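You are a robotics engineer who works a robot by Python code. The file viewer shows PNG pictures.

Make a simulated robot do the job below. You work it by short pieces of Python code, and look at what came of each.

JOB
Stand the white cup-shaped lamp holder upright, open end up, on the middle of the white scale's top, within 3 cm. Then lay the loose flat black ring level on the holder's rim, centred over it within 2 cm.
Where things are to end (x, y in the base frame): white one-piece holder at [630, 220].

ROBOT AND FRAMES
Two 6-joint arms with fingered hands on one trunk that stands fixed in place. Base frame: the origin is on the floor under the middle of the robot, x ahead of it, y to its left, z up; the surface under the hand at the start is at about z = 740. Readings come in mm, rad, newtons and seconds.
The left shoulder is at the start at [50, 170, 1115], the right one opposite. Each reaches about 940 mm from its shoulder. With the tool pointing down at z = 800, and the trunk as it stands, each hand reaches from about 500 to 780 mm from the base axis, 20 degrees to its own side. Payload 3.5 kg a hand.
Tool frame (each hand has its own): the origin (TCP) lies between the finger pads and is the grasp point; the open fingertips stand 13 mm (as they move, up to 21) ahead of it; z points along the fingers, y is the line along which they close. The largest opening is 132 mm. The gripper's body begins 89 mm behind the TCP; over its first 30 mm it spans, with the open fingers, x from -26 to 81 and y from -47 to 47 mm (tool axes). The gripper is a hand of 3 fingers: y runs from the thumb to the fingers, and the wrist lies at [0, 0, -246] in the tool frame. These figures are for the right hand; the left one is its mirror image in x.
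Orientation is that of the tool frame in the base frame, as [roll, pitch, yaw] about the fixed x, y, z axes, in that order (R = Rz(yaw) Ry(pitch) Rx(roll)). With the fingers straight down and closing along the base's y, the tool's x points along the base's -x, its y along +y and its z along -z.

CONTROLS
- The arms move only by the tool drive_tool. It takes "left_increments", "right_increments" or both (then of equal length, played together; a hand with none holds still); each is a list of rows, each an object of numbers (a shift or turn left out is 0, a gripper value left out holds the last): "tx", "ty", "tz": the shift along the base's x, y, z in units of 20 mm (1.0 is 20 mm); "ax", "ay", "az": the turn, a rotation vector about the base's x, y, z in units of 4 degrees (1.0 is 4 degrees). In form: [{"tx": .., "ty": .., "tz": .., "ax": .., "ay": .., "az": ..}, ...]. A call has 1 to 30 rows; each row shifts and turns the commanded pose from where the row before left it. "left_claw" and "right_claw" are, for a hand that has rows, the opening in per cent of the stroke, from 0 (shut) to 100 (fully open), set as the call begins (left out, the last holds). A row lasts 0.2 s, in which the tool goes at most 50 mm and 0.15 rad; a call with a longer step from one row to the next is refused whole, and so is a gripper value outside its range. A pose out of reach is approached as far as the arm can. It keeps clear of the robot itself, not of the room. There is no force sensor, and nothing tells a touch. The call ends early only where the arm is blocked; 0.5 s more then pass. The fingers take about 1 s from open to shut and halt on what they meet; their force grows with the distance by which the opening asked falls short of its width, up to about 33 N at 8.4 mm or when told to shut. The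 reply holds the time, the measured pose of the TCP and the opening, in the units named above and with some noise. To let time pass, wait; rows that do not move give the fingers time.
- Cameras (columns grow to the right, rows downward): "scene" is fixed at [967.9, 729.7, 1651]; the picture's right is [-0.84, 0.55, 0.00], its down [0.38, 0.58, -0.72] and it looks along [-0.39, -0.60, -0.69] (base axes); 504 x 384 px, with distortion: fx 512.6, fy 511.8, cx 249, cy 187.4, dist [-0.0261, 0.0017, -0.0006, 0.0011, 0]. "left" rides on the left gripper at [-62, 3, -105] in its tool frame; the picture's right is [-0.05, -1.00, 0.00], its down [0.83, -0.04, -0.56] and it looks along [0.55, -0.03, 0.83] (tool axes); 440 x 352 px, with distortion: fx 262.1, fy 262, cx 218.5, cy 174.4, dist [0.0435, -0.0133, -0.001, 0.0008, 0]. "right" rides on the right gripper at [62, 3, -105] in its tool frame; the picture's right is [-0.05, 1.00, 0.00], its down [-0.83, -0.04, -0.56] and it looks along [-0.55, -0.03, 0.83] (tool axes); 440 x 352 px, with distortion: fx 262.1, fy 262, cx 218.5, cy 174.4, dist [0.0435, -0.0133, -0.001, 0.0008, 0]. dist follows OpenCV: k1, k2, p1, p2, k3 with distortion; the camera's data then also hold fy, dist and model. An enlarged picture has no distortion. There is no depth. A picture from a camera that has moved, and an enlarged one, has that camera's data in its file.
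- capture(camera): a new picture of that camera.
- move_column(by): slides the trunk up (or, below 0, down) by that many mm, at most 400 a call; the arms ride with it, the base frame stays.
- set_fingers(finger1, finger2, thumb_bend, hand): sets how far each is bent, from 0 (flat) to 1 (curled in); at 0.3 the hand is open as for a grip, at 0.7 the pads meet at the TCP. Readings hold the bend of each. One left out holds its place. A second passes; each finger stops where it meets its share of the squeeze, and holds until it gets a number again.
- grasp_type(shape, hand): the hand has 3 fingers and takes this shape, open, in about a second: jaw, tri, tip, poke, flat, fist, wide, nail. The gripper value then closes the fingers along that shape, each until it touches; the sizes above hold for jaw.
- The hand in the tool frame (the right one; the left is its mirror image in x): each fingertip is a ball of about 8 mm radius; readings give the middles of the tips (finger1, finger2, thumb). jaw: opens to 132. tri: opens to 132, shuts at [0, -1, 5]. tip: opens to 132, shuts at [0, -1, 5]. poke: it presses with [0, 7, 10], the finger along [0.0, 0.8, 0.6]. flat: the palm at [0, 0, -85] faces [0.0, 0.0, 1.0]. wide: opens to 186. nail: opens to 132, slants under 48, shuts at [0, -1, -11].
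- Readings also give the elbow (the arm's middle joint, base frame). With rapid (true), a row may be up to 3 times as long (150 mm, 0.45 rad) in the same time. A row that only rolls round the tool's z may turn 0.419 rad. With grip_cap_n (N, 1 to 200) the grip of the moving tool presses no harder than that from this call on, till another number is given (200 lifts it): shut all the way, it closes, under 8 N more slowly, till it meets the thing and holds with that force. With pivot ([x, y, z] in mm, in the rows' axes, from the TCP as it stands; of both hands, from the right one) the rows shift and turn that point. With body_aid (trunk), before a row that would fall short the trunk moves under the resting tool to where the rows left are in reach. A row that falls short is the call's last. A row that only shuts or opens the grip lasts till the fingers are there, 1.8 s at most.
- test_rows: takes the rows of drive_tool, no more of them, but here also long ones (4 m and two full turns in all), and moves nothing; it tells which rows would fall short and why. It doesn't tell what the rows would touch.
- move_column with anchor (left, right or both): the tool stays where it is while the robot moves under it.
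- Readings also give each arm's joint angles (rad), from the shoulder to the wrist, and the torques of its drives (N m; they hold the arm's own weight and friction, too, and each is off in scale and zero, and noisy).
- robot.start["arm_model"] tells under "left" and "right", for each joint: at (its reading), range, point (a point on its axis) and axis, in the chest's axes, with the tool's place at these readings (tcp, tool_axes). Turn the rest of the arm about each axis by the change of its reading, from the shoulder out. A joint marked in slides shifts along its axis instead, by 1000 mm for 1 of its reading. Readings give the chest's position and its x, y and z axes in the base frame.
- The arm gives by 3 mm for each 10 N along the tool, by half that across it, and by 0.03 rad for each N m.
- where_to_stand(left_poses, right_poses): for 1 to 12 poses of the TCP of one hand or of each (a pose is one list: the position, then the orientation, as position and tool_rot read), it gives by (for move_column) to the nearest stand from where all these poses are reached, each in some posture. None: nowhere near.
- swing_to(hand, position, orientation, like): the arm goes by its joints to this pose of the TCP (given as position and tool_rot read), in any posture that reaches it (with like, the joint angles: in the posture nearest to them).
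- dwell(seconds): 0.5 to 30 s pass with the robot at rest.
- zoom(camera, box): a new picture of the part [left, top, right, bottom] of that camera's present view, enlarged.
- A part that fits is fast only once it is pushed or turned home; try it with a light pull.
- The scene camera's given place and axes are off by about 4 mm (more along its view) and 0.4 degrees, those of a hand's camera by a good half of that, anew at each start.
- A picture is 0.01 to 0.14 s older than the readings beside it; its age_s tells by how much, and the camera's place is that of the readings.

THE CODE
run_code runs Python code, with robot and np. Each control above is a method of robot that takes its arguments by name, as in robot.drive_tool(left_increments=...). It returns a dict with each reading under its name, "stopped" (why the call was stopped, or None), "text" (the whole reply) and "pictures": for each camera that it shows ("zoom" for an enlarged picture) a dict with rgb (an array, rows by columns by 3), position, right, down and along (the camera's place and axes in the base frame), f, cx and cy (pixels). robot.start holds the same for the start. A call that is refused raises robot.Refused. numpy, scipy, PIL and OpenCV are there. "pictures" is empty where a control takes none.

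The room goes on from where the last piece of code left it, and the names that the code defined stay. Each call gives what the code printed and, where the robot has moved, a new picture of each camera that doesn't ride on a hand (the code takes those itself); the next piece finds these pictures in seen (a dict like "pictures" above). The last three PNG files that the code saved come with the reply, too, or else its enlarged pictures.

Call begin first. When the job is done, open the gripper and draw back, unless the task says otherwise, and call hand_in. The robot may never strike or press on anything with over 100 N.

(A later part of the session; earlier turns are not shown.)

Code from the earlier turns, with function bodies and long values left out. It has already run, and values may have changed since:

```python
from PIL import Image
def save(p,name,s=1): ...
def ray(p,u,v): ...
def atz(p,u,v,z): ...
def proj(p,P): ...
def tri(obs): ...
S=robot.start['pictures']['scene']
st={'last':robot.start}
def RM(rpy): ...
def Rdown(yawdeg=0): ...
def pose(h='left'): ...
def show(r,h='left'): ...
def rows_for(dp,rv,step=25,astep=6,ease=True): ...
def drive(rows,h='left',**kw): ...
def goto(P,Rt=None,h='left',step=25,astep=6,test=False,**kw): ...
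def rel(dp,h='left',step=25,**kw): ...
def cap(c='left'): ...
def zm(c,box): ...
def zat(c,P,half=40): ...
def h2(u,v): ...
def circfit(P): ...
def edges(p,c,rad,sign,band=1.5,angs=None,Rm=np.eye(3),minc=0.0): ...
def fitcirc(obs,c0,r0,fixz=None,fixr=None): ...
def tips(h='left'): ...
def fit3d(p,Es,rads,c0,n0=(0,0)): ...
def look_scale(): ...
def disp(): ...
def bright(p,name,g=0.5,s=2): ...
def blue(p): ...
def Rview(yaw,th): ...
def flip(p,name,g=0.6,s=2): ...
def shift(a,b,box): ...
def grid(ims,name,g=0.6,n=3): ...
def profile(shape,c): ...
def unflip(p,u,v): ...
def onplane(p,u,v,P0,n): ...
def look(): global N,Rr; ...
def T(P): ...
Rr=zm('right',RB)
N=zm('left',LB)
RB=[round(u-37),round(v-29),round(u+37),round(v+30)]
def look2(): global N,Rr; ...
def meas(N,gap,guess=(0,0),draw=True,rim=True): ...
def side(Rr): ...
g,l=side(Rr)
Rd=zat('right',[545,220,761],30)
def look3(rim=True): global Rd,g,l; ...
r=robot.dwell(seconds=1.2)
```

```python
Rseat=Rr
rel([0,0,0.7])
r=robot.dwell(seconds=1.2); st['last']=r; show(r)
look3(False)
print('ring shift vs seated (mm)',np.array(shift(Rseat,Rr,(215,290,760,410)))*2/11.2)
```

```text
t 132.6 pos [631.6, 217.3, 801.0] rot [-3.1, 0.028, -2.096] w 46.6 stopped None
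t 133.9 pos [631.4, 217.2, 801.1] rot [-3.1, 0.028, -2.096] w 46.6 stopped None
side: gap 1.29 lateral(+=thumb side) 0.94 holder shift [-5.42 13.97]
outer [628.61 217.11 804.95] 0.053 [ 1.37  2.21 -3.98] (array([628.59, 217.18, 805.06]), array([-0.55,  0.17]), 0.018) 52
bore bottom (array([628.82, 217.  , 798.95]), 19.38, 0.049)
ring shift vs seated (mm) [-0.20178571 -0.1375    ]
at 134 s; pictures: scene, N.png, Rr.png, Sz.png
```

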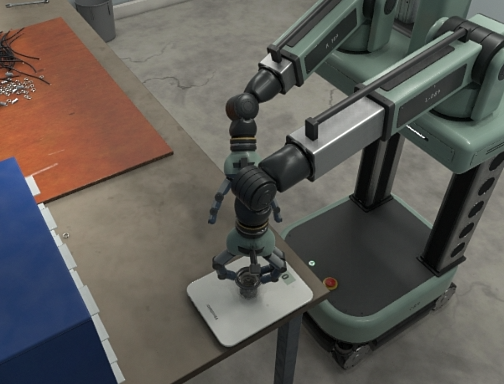

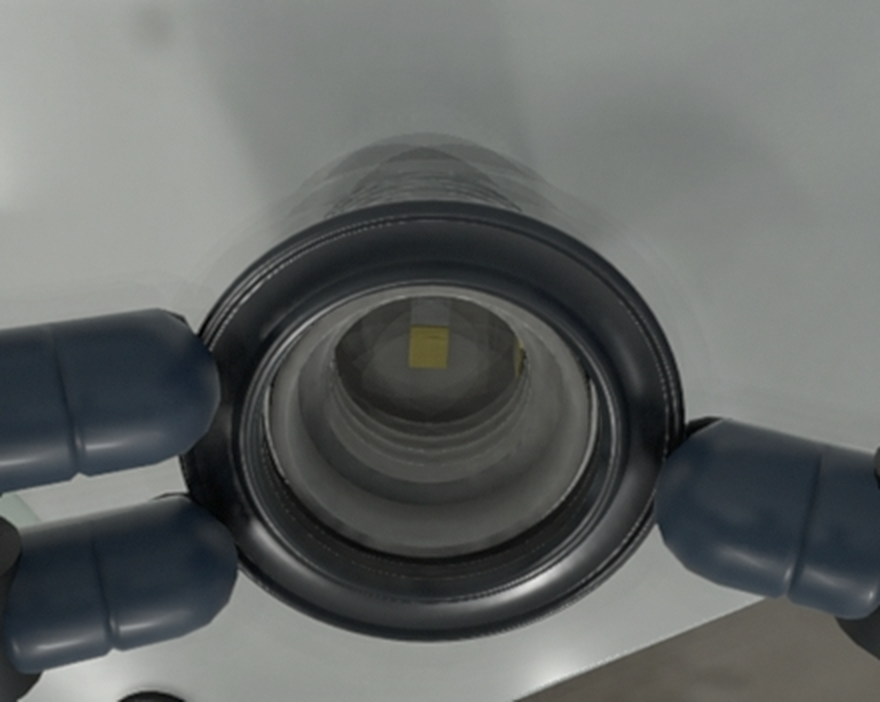

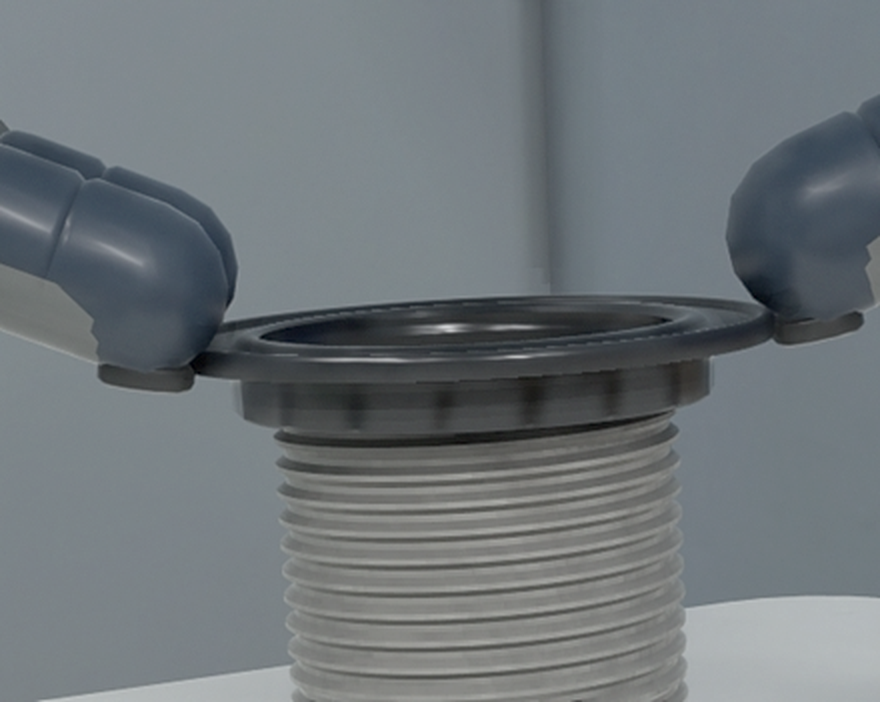

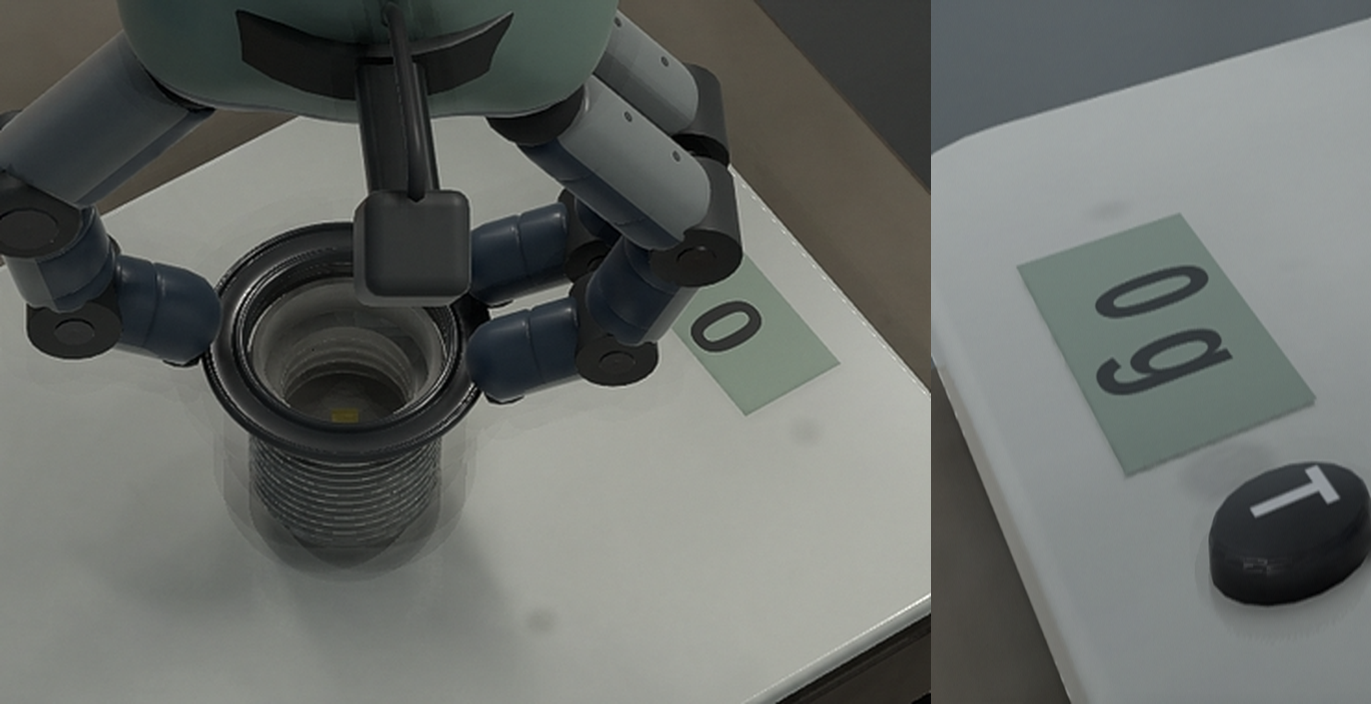

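```python
r=drive([{}]*3,left_claw=39)
r=robot.dwell(seconds=1.2); st['last']=r; show(r); print(r['left_fingertips'])
look3(False)
print('ring shift vs seated (mm)',np.array(shift(Rseat,Rr,(240,290,740,410)))*2/11.2)
```

```text
t 135.2 pos [631.3, 217.3, 801.5] rot [-3.102, 0.028, -2.096] w 49.5 stopped None
t 136.3 pos [631.3, 217.2, 801.5] rot [-3.102, 0.028, -2.096] w 49.5 stopped None
[[-12.3, 33.1, -9.8], [11.6, 31.7, -10.9], [-0.7, -34.0, -10.2]]
side: gap 0.85 lateral(+=thumb side) 0.10 holder shift [-9.68 14.04]
outer [626.61 216.86 806.07] 0.038 [ 2.52  3.7  -4.79] (array([626.55, 216.66, 805.57]), array([0.57, 0.39]), 0.02) 52
bore bottom (array([626.65, 216.6 , 800.07]), 19.23, 0.04)
ring shift vs seated (mm) [-1.74285714  0.24107143]
at 136 s; pictures: scene, N.png, Rr.png, Sz.png
```

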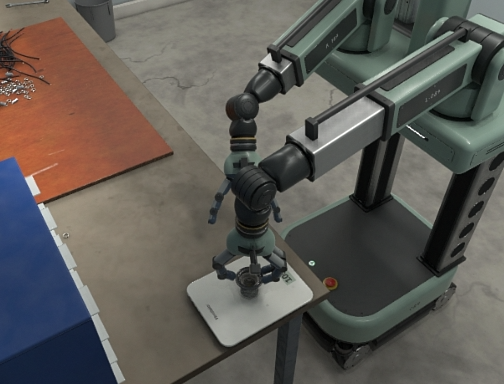

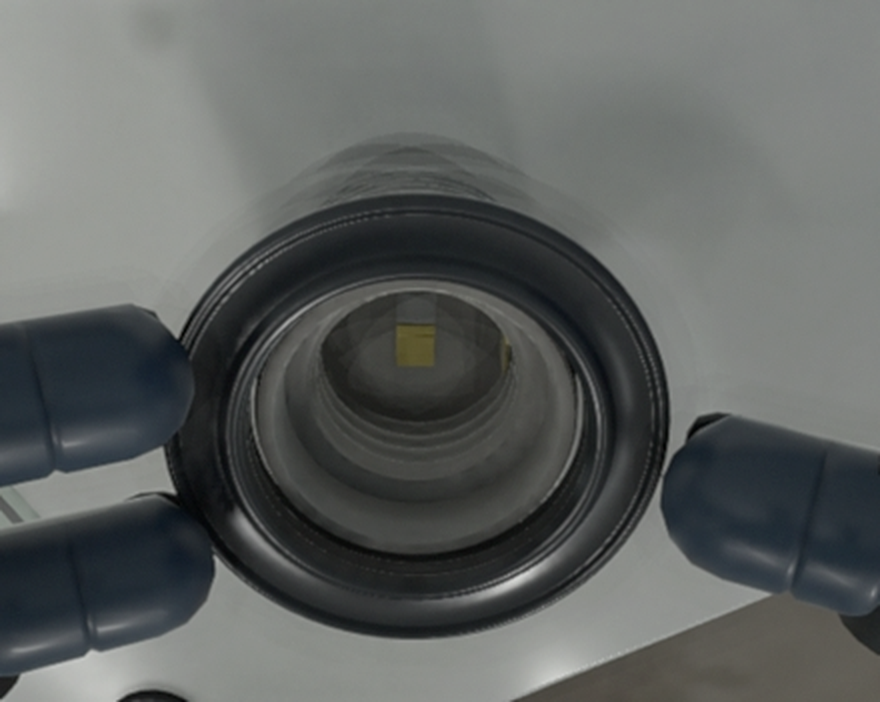

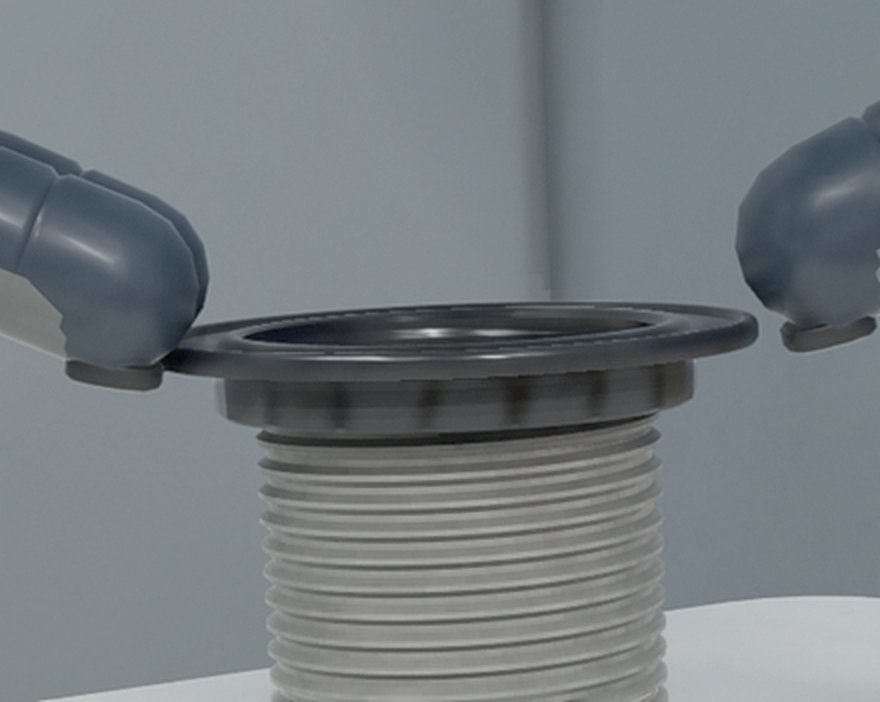

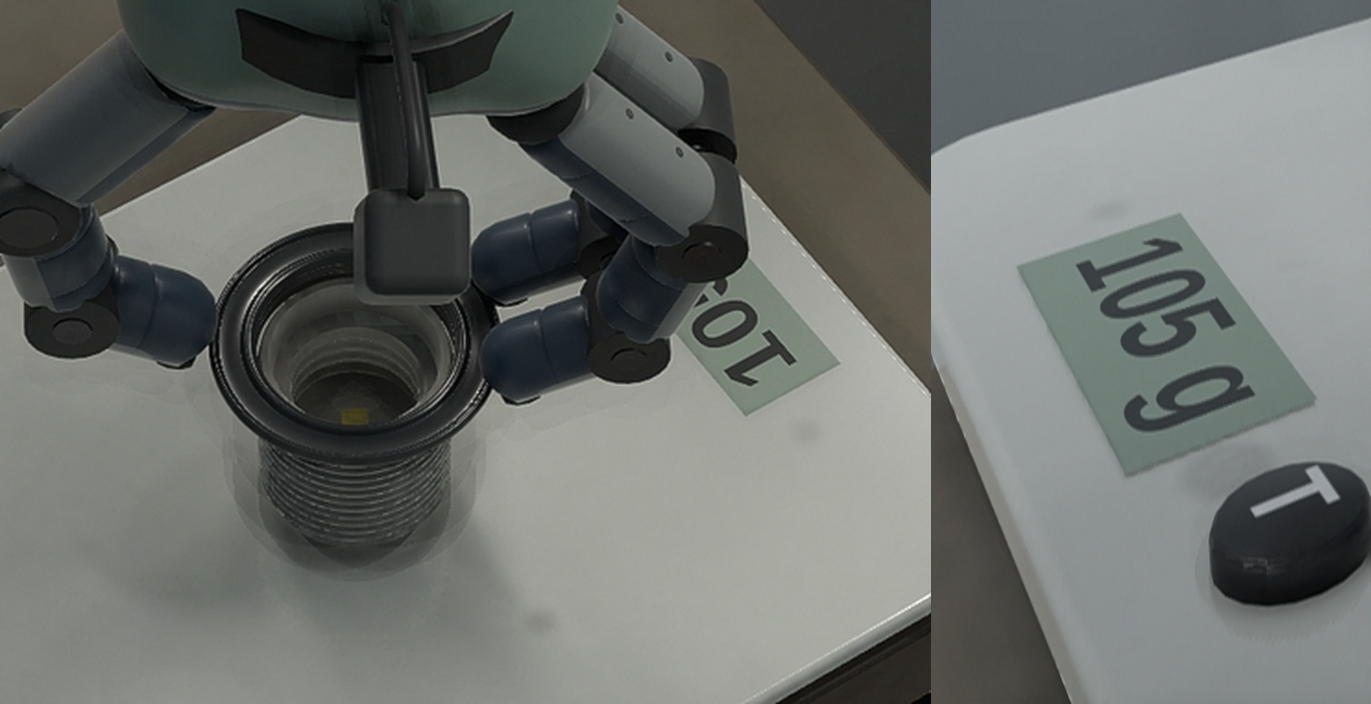

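```python
rel([-0.9,0.5,1.0])
r=robot.dwell(seconds=1.2); st['last']=r; show(r); print(r['left_fingertips'])
look3(False)
print('ring shift vs seated (mm)',np.array(shift(Rseat,Rr,(240,290,740,410)))*2/11.2)
```

```text
t 136.9 pos [629.3, 217.3, 801.1] rot [-3.102, 0.028, -2.096] w 49.6 stopped None
t 138.1 pos [629.3, 217.4, 801.3] rot [-3.1, 0.028, -2.096] w 50.8 stopped None
[[-11.8, 33.6, -8.6], [11.9, 34.2, -9.5], [0.3, -34.4, -9.2]]
side: gap 0.91 lateral(+=thumb side) 0.10 holder shift [-8.46 13.97]
outer [627.26 217.37 806.8 ] 0.028 [ 0.89  1.52 -5.6 ] (array([627.22, 217.22, 806.43]), array([0.4 , 0.33]), 0.014) 52
bore bottom (array([627.31, 217.19, 800.8 ]), 19.26, 0.043)
ring shift vs seated (mm) [-1.61964286  0.17678571]
at 138 s; pictures: scene, N.png, Rr.png, Sz.png
```

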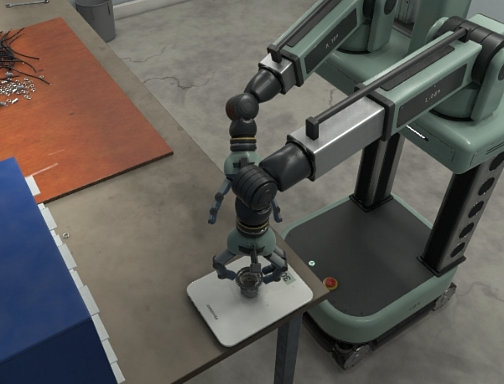

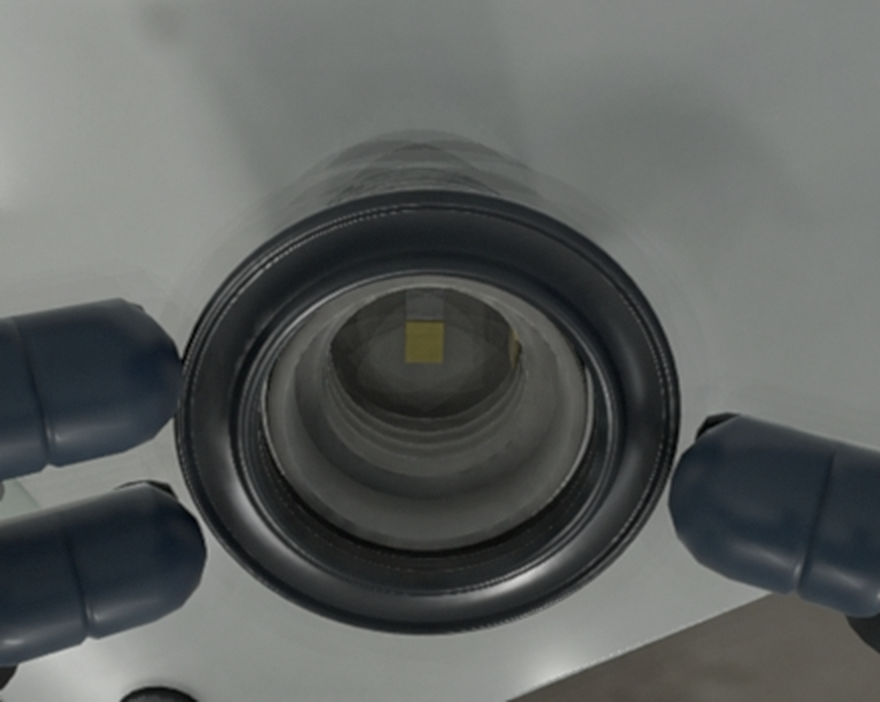

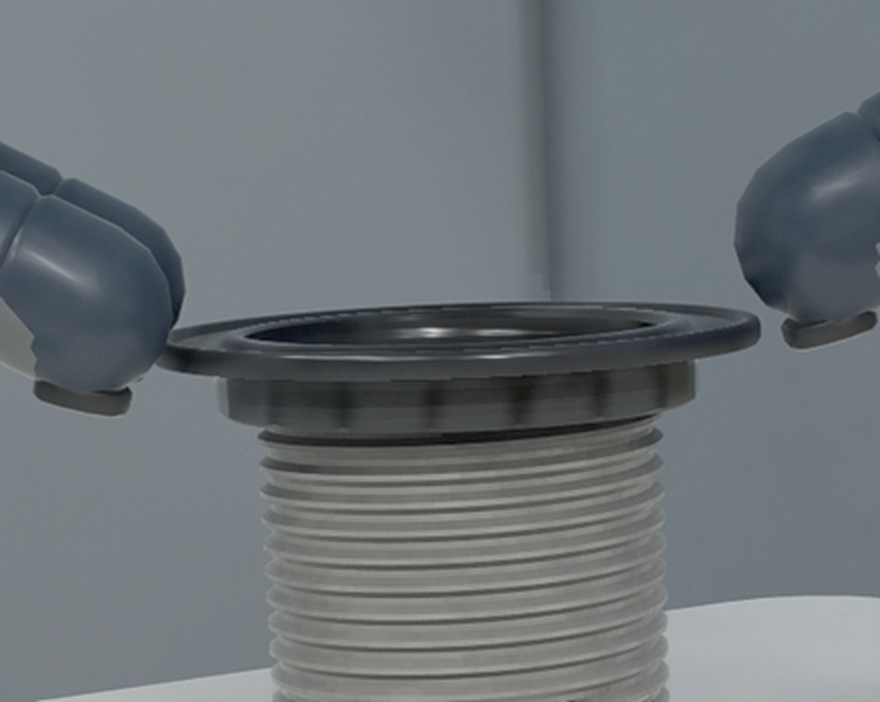

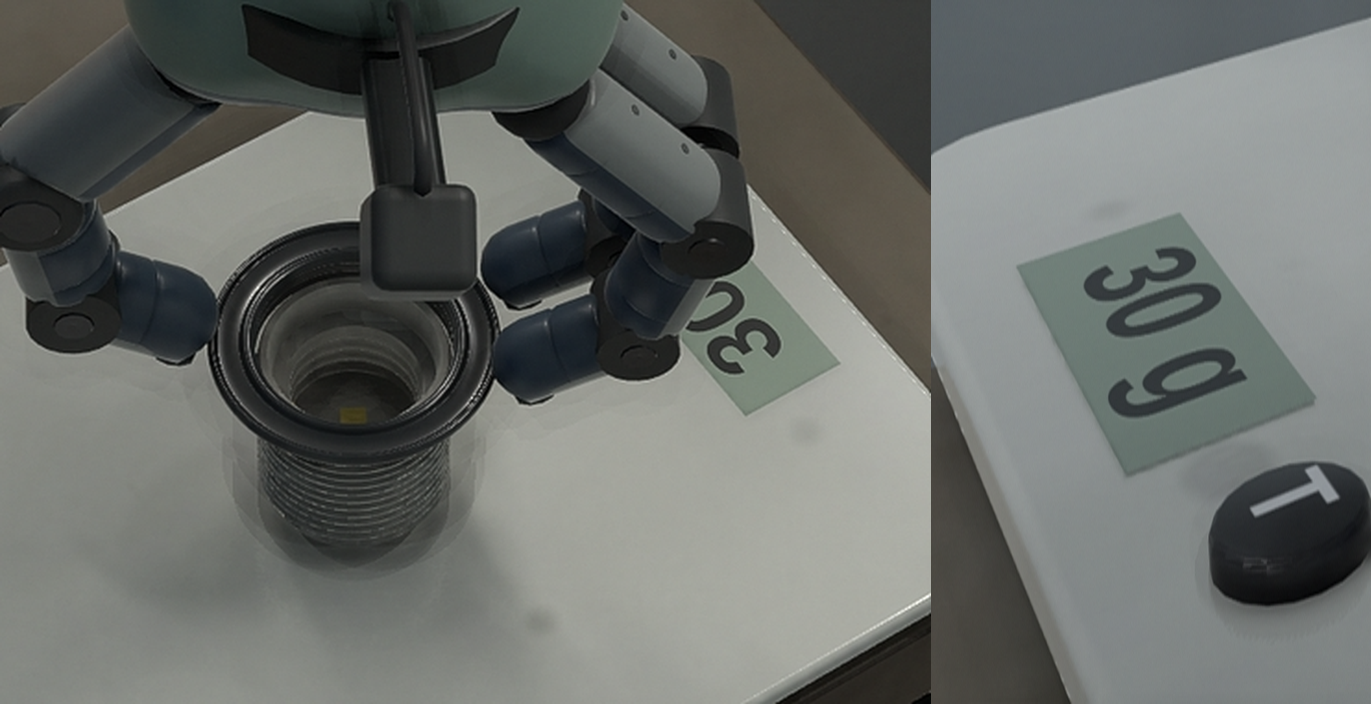

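```python
Rfree=Rr
drive([{}]*3,left_claw=44)
drive([{}]*3,left_claw=75)
Rr=zm('right',RB); print('ring shift (mm)',np.array(shift(Rfree,Rr,(240,290,700,410)))*2/11.2)
rel([0,0,45],step=10)
N=zat('left',[628,218,800],90); bright(N,'N.png',0.8)
rel([0,0,60],step=20)
r=robot.dwell(seconds=5); st['last']=r
Rr=zm('right',RB); flip(Rr,'Rr.png',0.7); print('ring shift (mm)',np.array(shift(Rfree,Rr,(240,290,700,410)))*2/11.2)
K=cap(); save(K,'K.png',2)
```

```text
t 139.1 pos [629.3, 217.4, 801.3] rot [-3.1, 0.028, -2.096] w 57.0 stopped None
t 140.3 pos [629.3, 217.4, 801.3] rot [-3.1, 0.028, -2.096] w 97.3 stopped None
ring shift (mm) [ 0.00535714 -0.00357143]
t 142.0 pos [629.9, 215.6, 846.5] rot [-3.1, 0.028, -2.096] w 97.3 stopped None
t 143.2 pos [630.8, 218.2, 907.6] rot [-3.1, 0.028, -2.096] w 97.3 stopped None
ring shift (mm) [-0.00178571 -0.00714286]
at 148 s; pictures: scene, N.png, Rr.png, K.png
```

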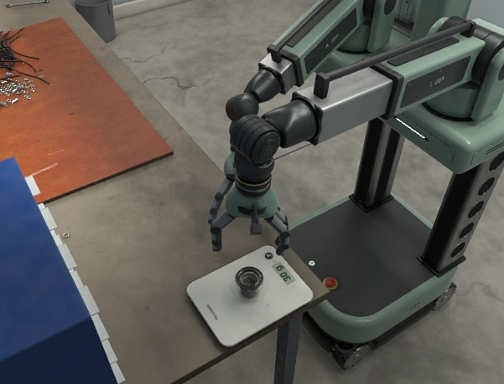

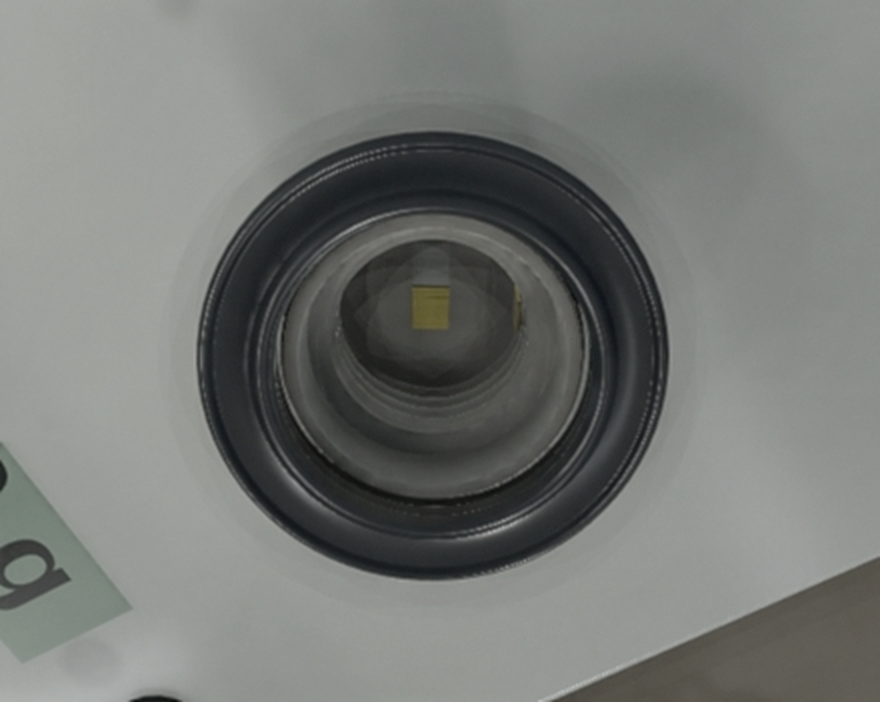

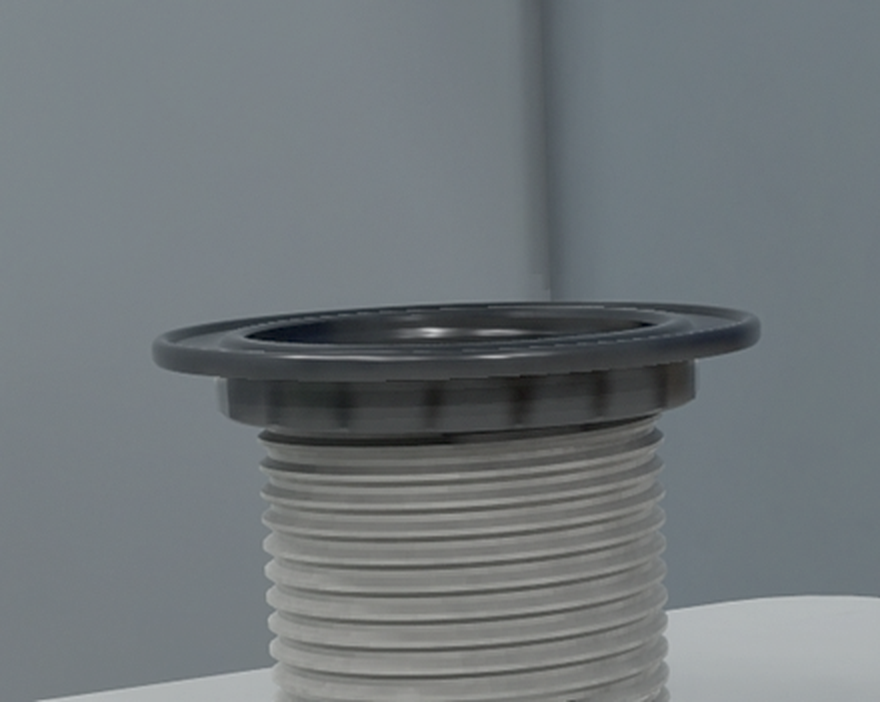

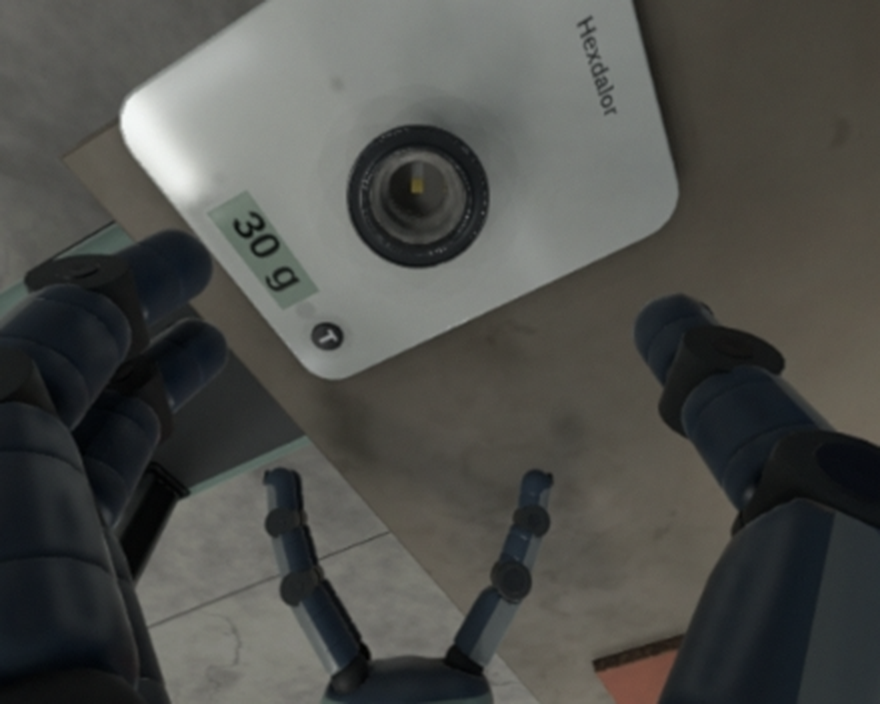

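```python
r=goto([565,-80,880],Rview(50,30),h='right',test=True)
if 'every row' in r['text']: goto([565,-80,880],Rview(50,30),h='right')
r=goto([583,-285,984],Rdown(0),h='right',test=True)
if 'every row' in r['text']: goto([583,-285,984],Rdown(0),h='right')
goto([640,230,985],Rdown(0))
st['last']=robot.grasp_type(shape='jaw',hand='left')
r=robot.dwell(seconds=5); st['last']=r; show(r); show(r,'right')
N=zat('left',[628,218,800],55); save(N,'N.png',2)
c=np.array([627.5,217,806.])
for k in range(3):
    Eo=edges(N,c,28.3,+1,4 if k<2 else 1,minc=15); c,_,e=fitcirc([(N,Eo)],c,28.3,fixz=806)
print('ring',c,_,e,fit3d(N,[Eo],[28.3],c))
Sz=zm('scene',[170,230,340,360]); save(Sz,'Sz.png',2)
S2=cap('scene'); d=np.abs(S2['rgb'].astype(int)-S['rgb']).mean(2)
Image.fromarray(np.hstack([S['rgb'],S2['rgb']])).save('cmp.png')
```

```text
every row is in reach
right fingertips at the last pose, as now bent (base frame): [[502.0, -39.0, 869.0], [515.0, -24.0, 881.0], [623.0, -127.0, 876.0]]
t 150.4 pos [561.4, -80.8, 880.6] rot [3.14, 0.528, -2.266] w 131.9 stopped None
every row is in reach
right fingertips at the last pose, as now bent (base frame): [[574.0, -211.0, 978.0], [598.0, -211.0, 978.0], [586.0, -360.0, 979.0]]
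t 153.2 pos [585.5, -286.4, 980.3] rot [3.14, -0.004, 3.141] w 131.9 stopped None
t 155.9 pos [640.4, 229.1, 985.6] rot [3.138, 0.004, -3.139] w 97.3 stopped None
t 161.8 pos [640.5, 228.8, 985.6] rot [3.138, 0.004, -3.139] w 131.4 stopped None
t 161.8 pos [585.6, -286.2, 980.3] rot [3.14, -0.004, 3.141] w 131.9 stopped None
ring [629.13 220.38 806.  ] 28.3 0.036 (array([629.08, 220.39, 805.76]), array([0.53, 0.16]), 0.025)
at 162 s; pictures: scene, N.png, Sz.png, cmp.png
```

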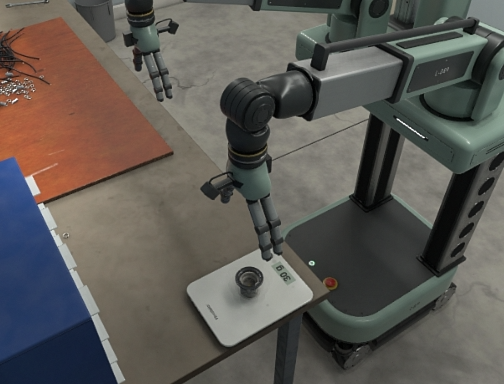

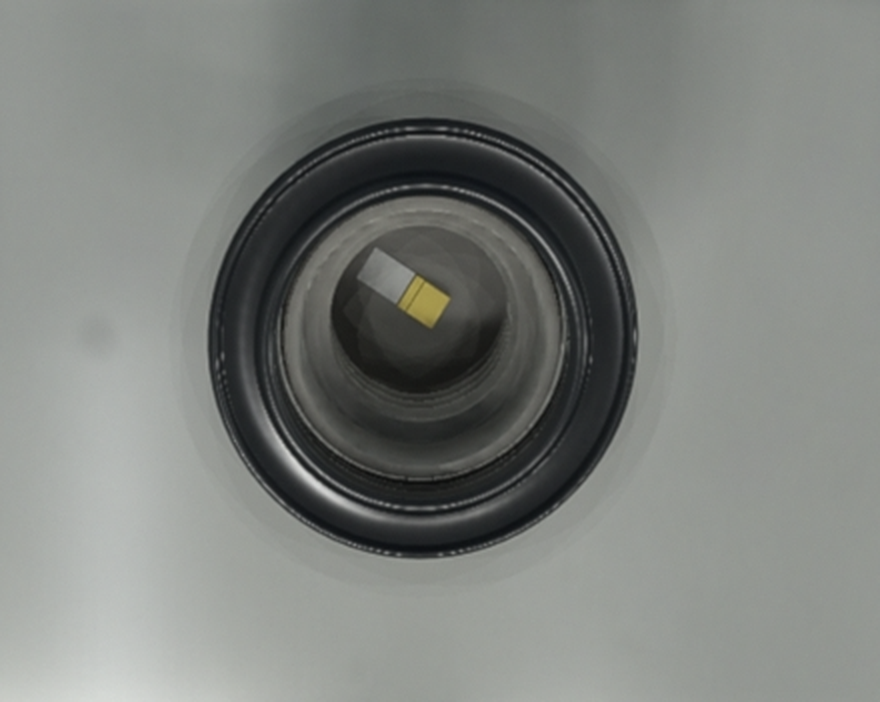

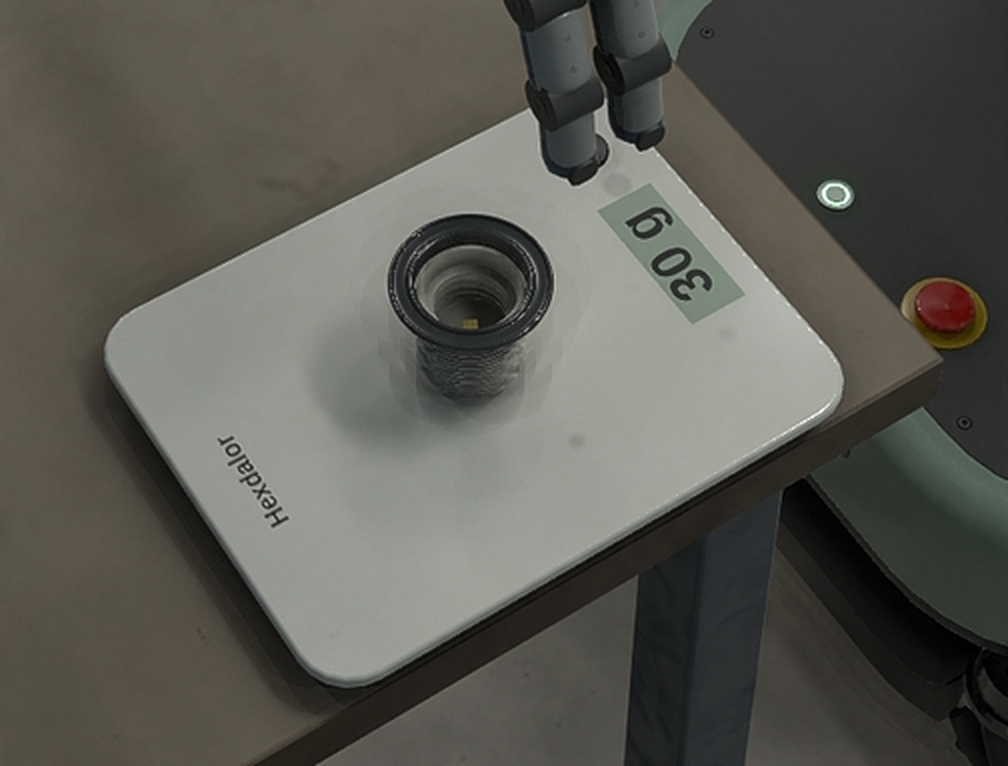

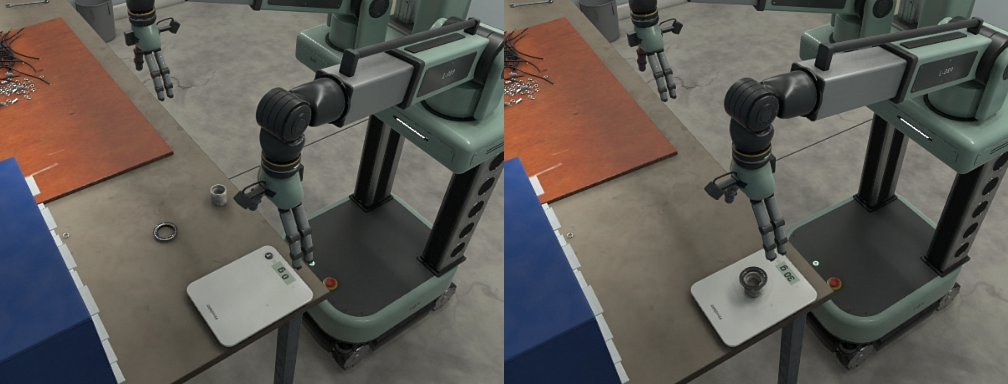

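Request:
hand_in()

```text
Handed in.
```

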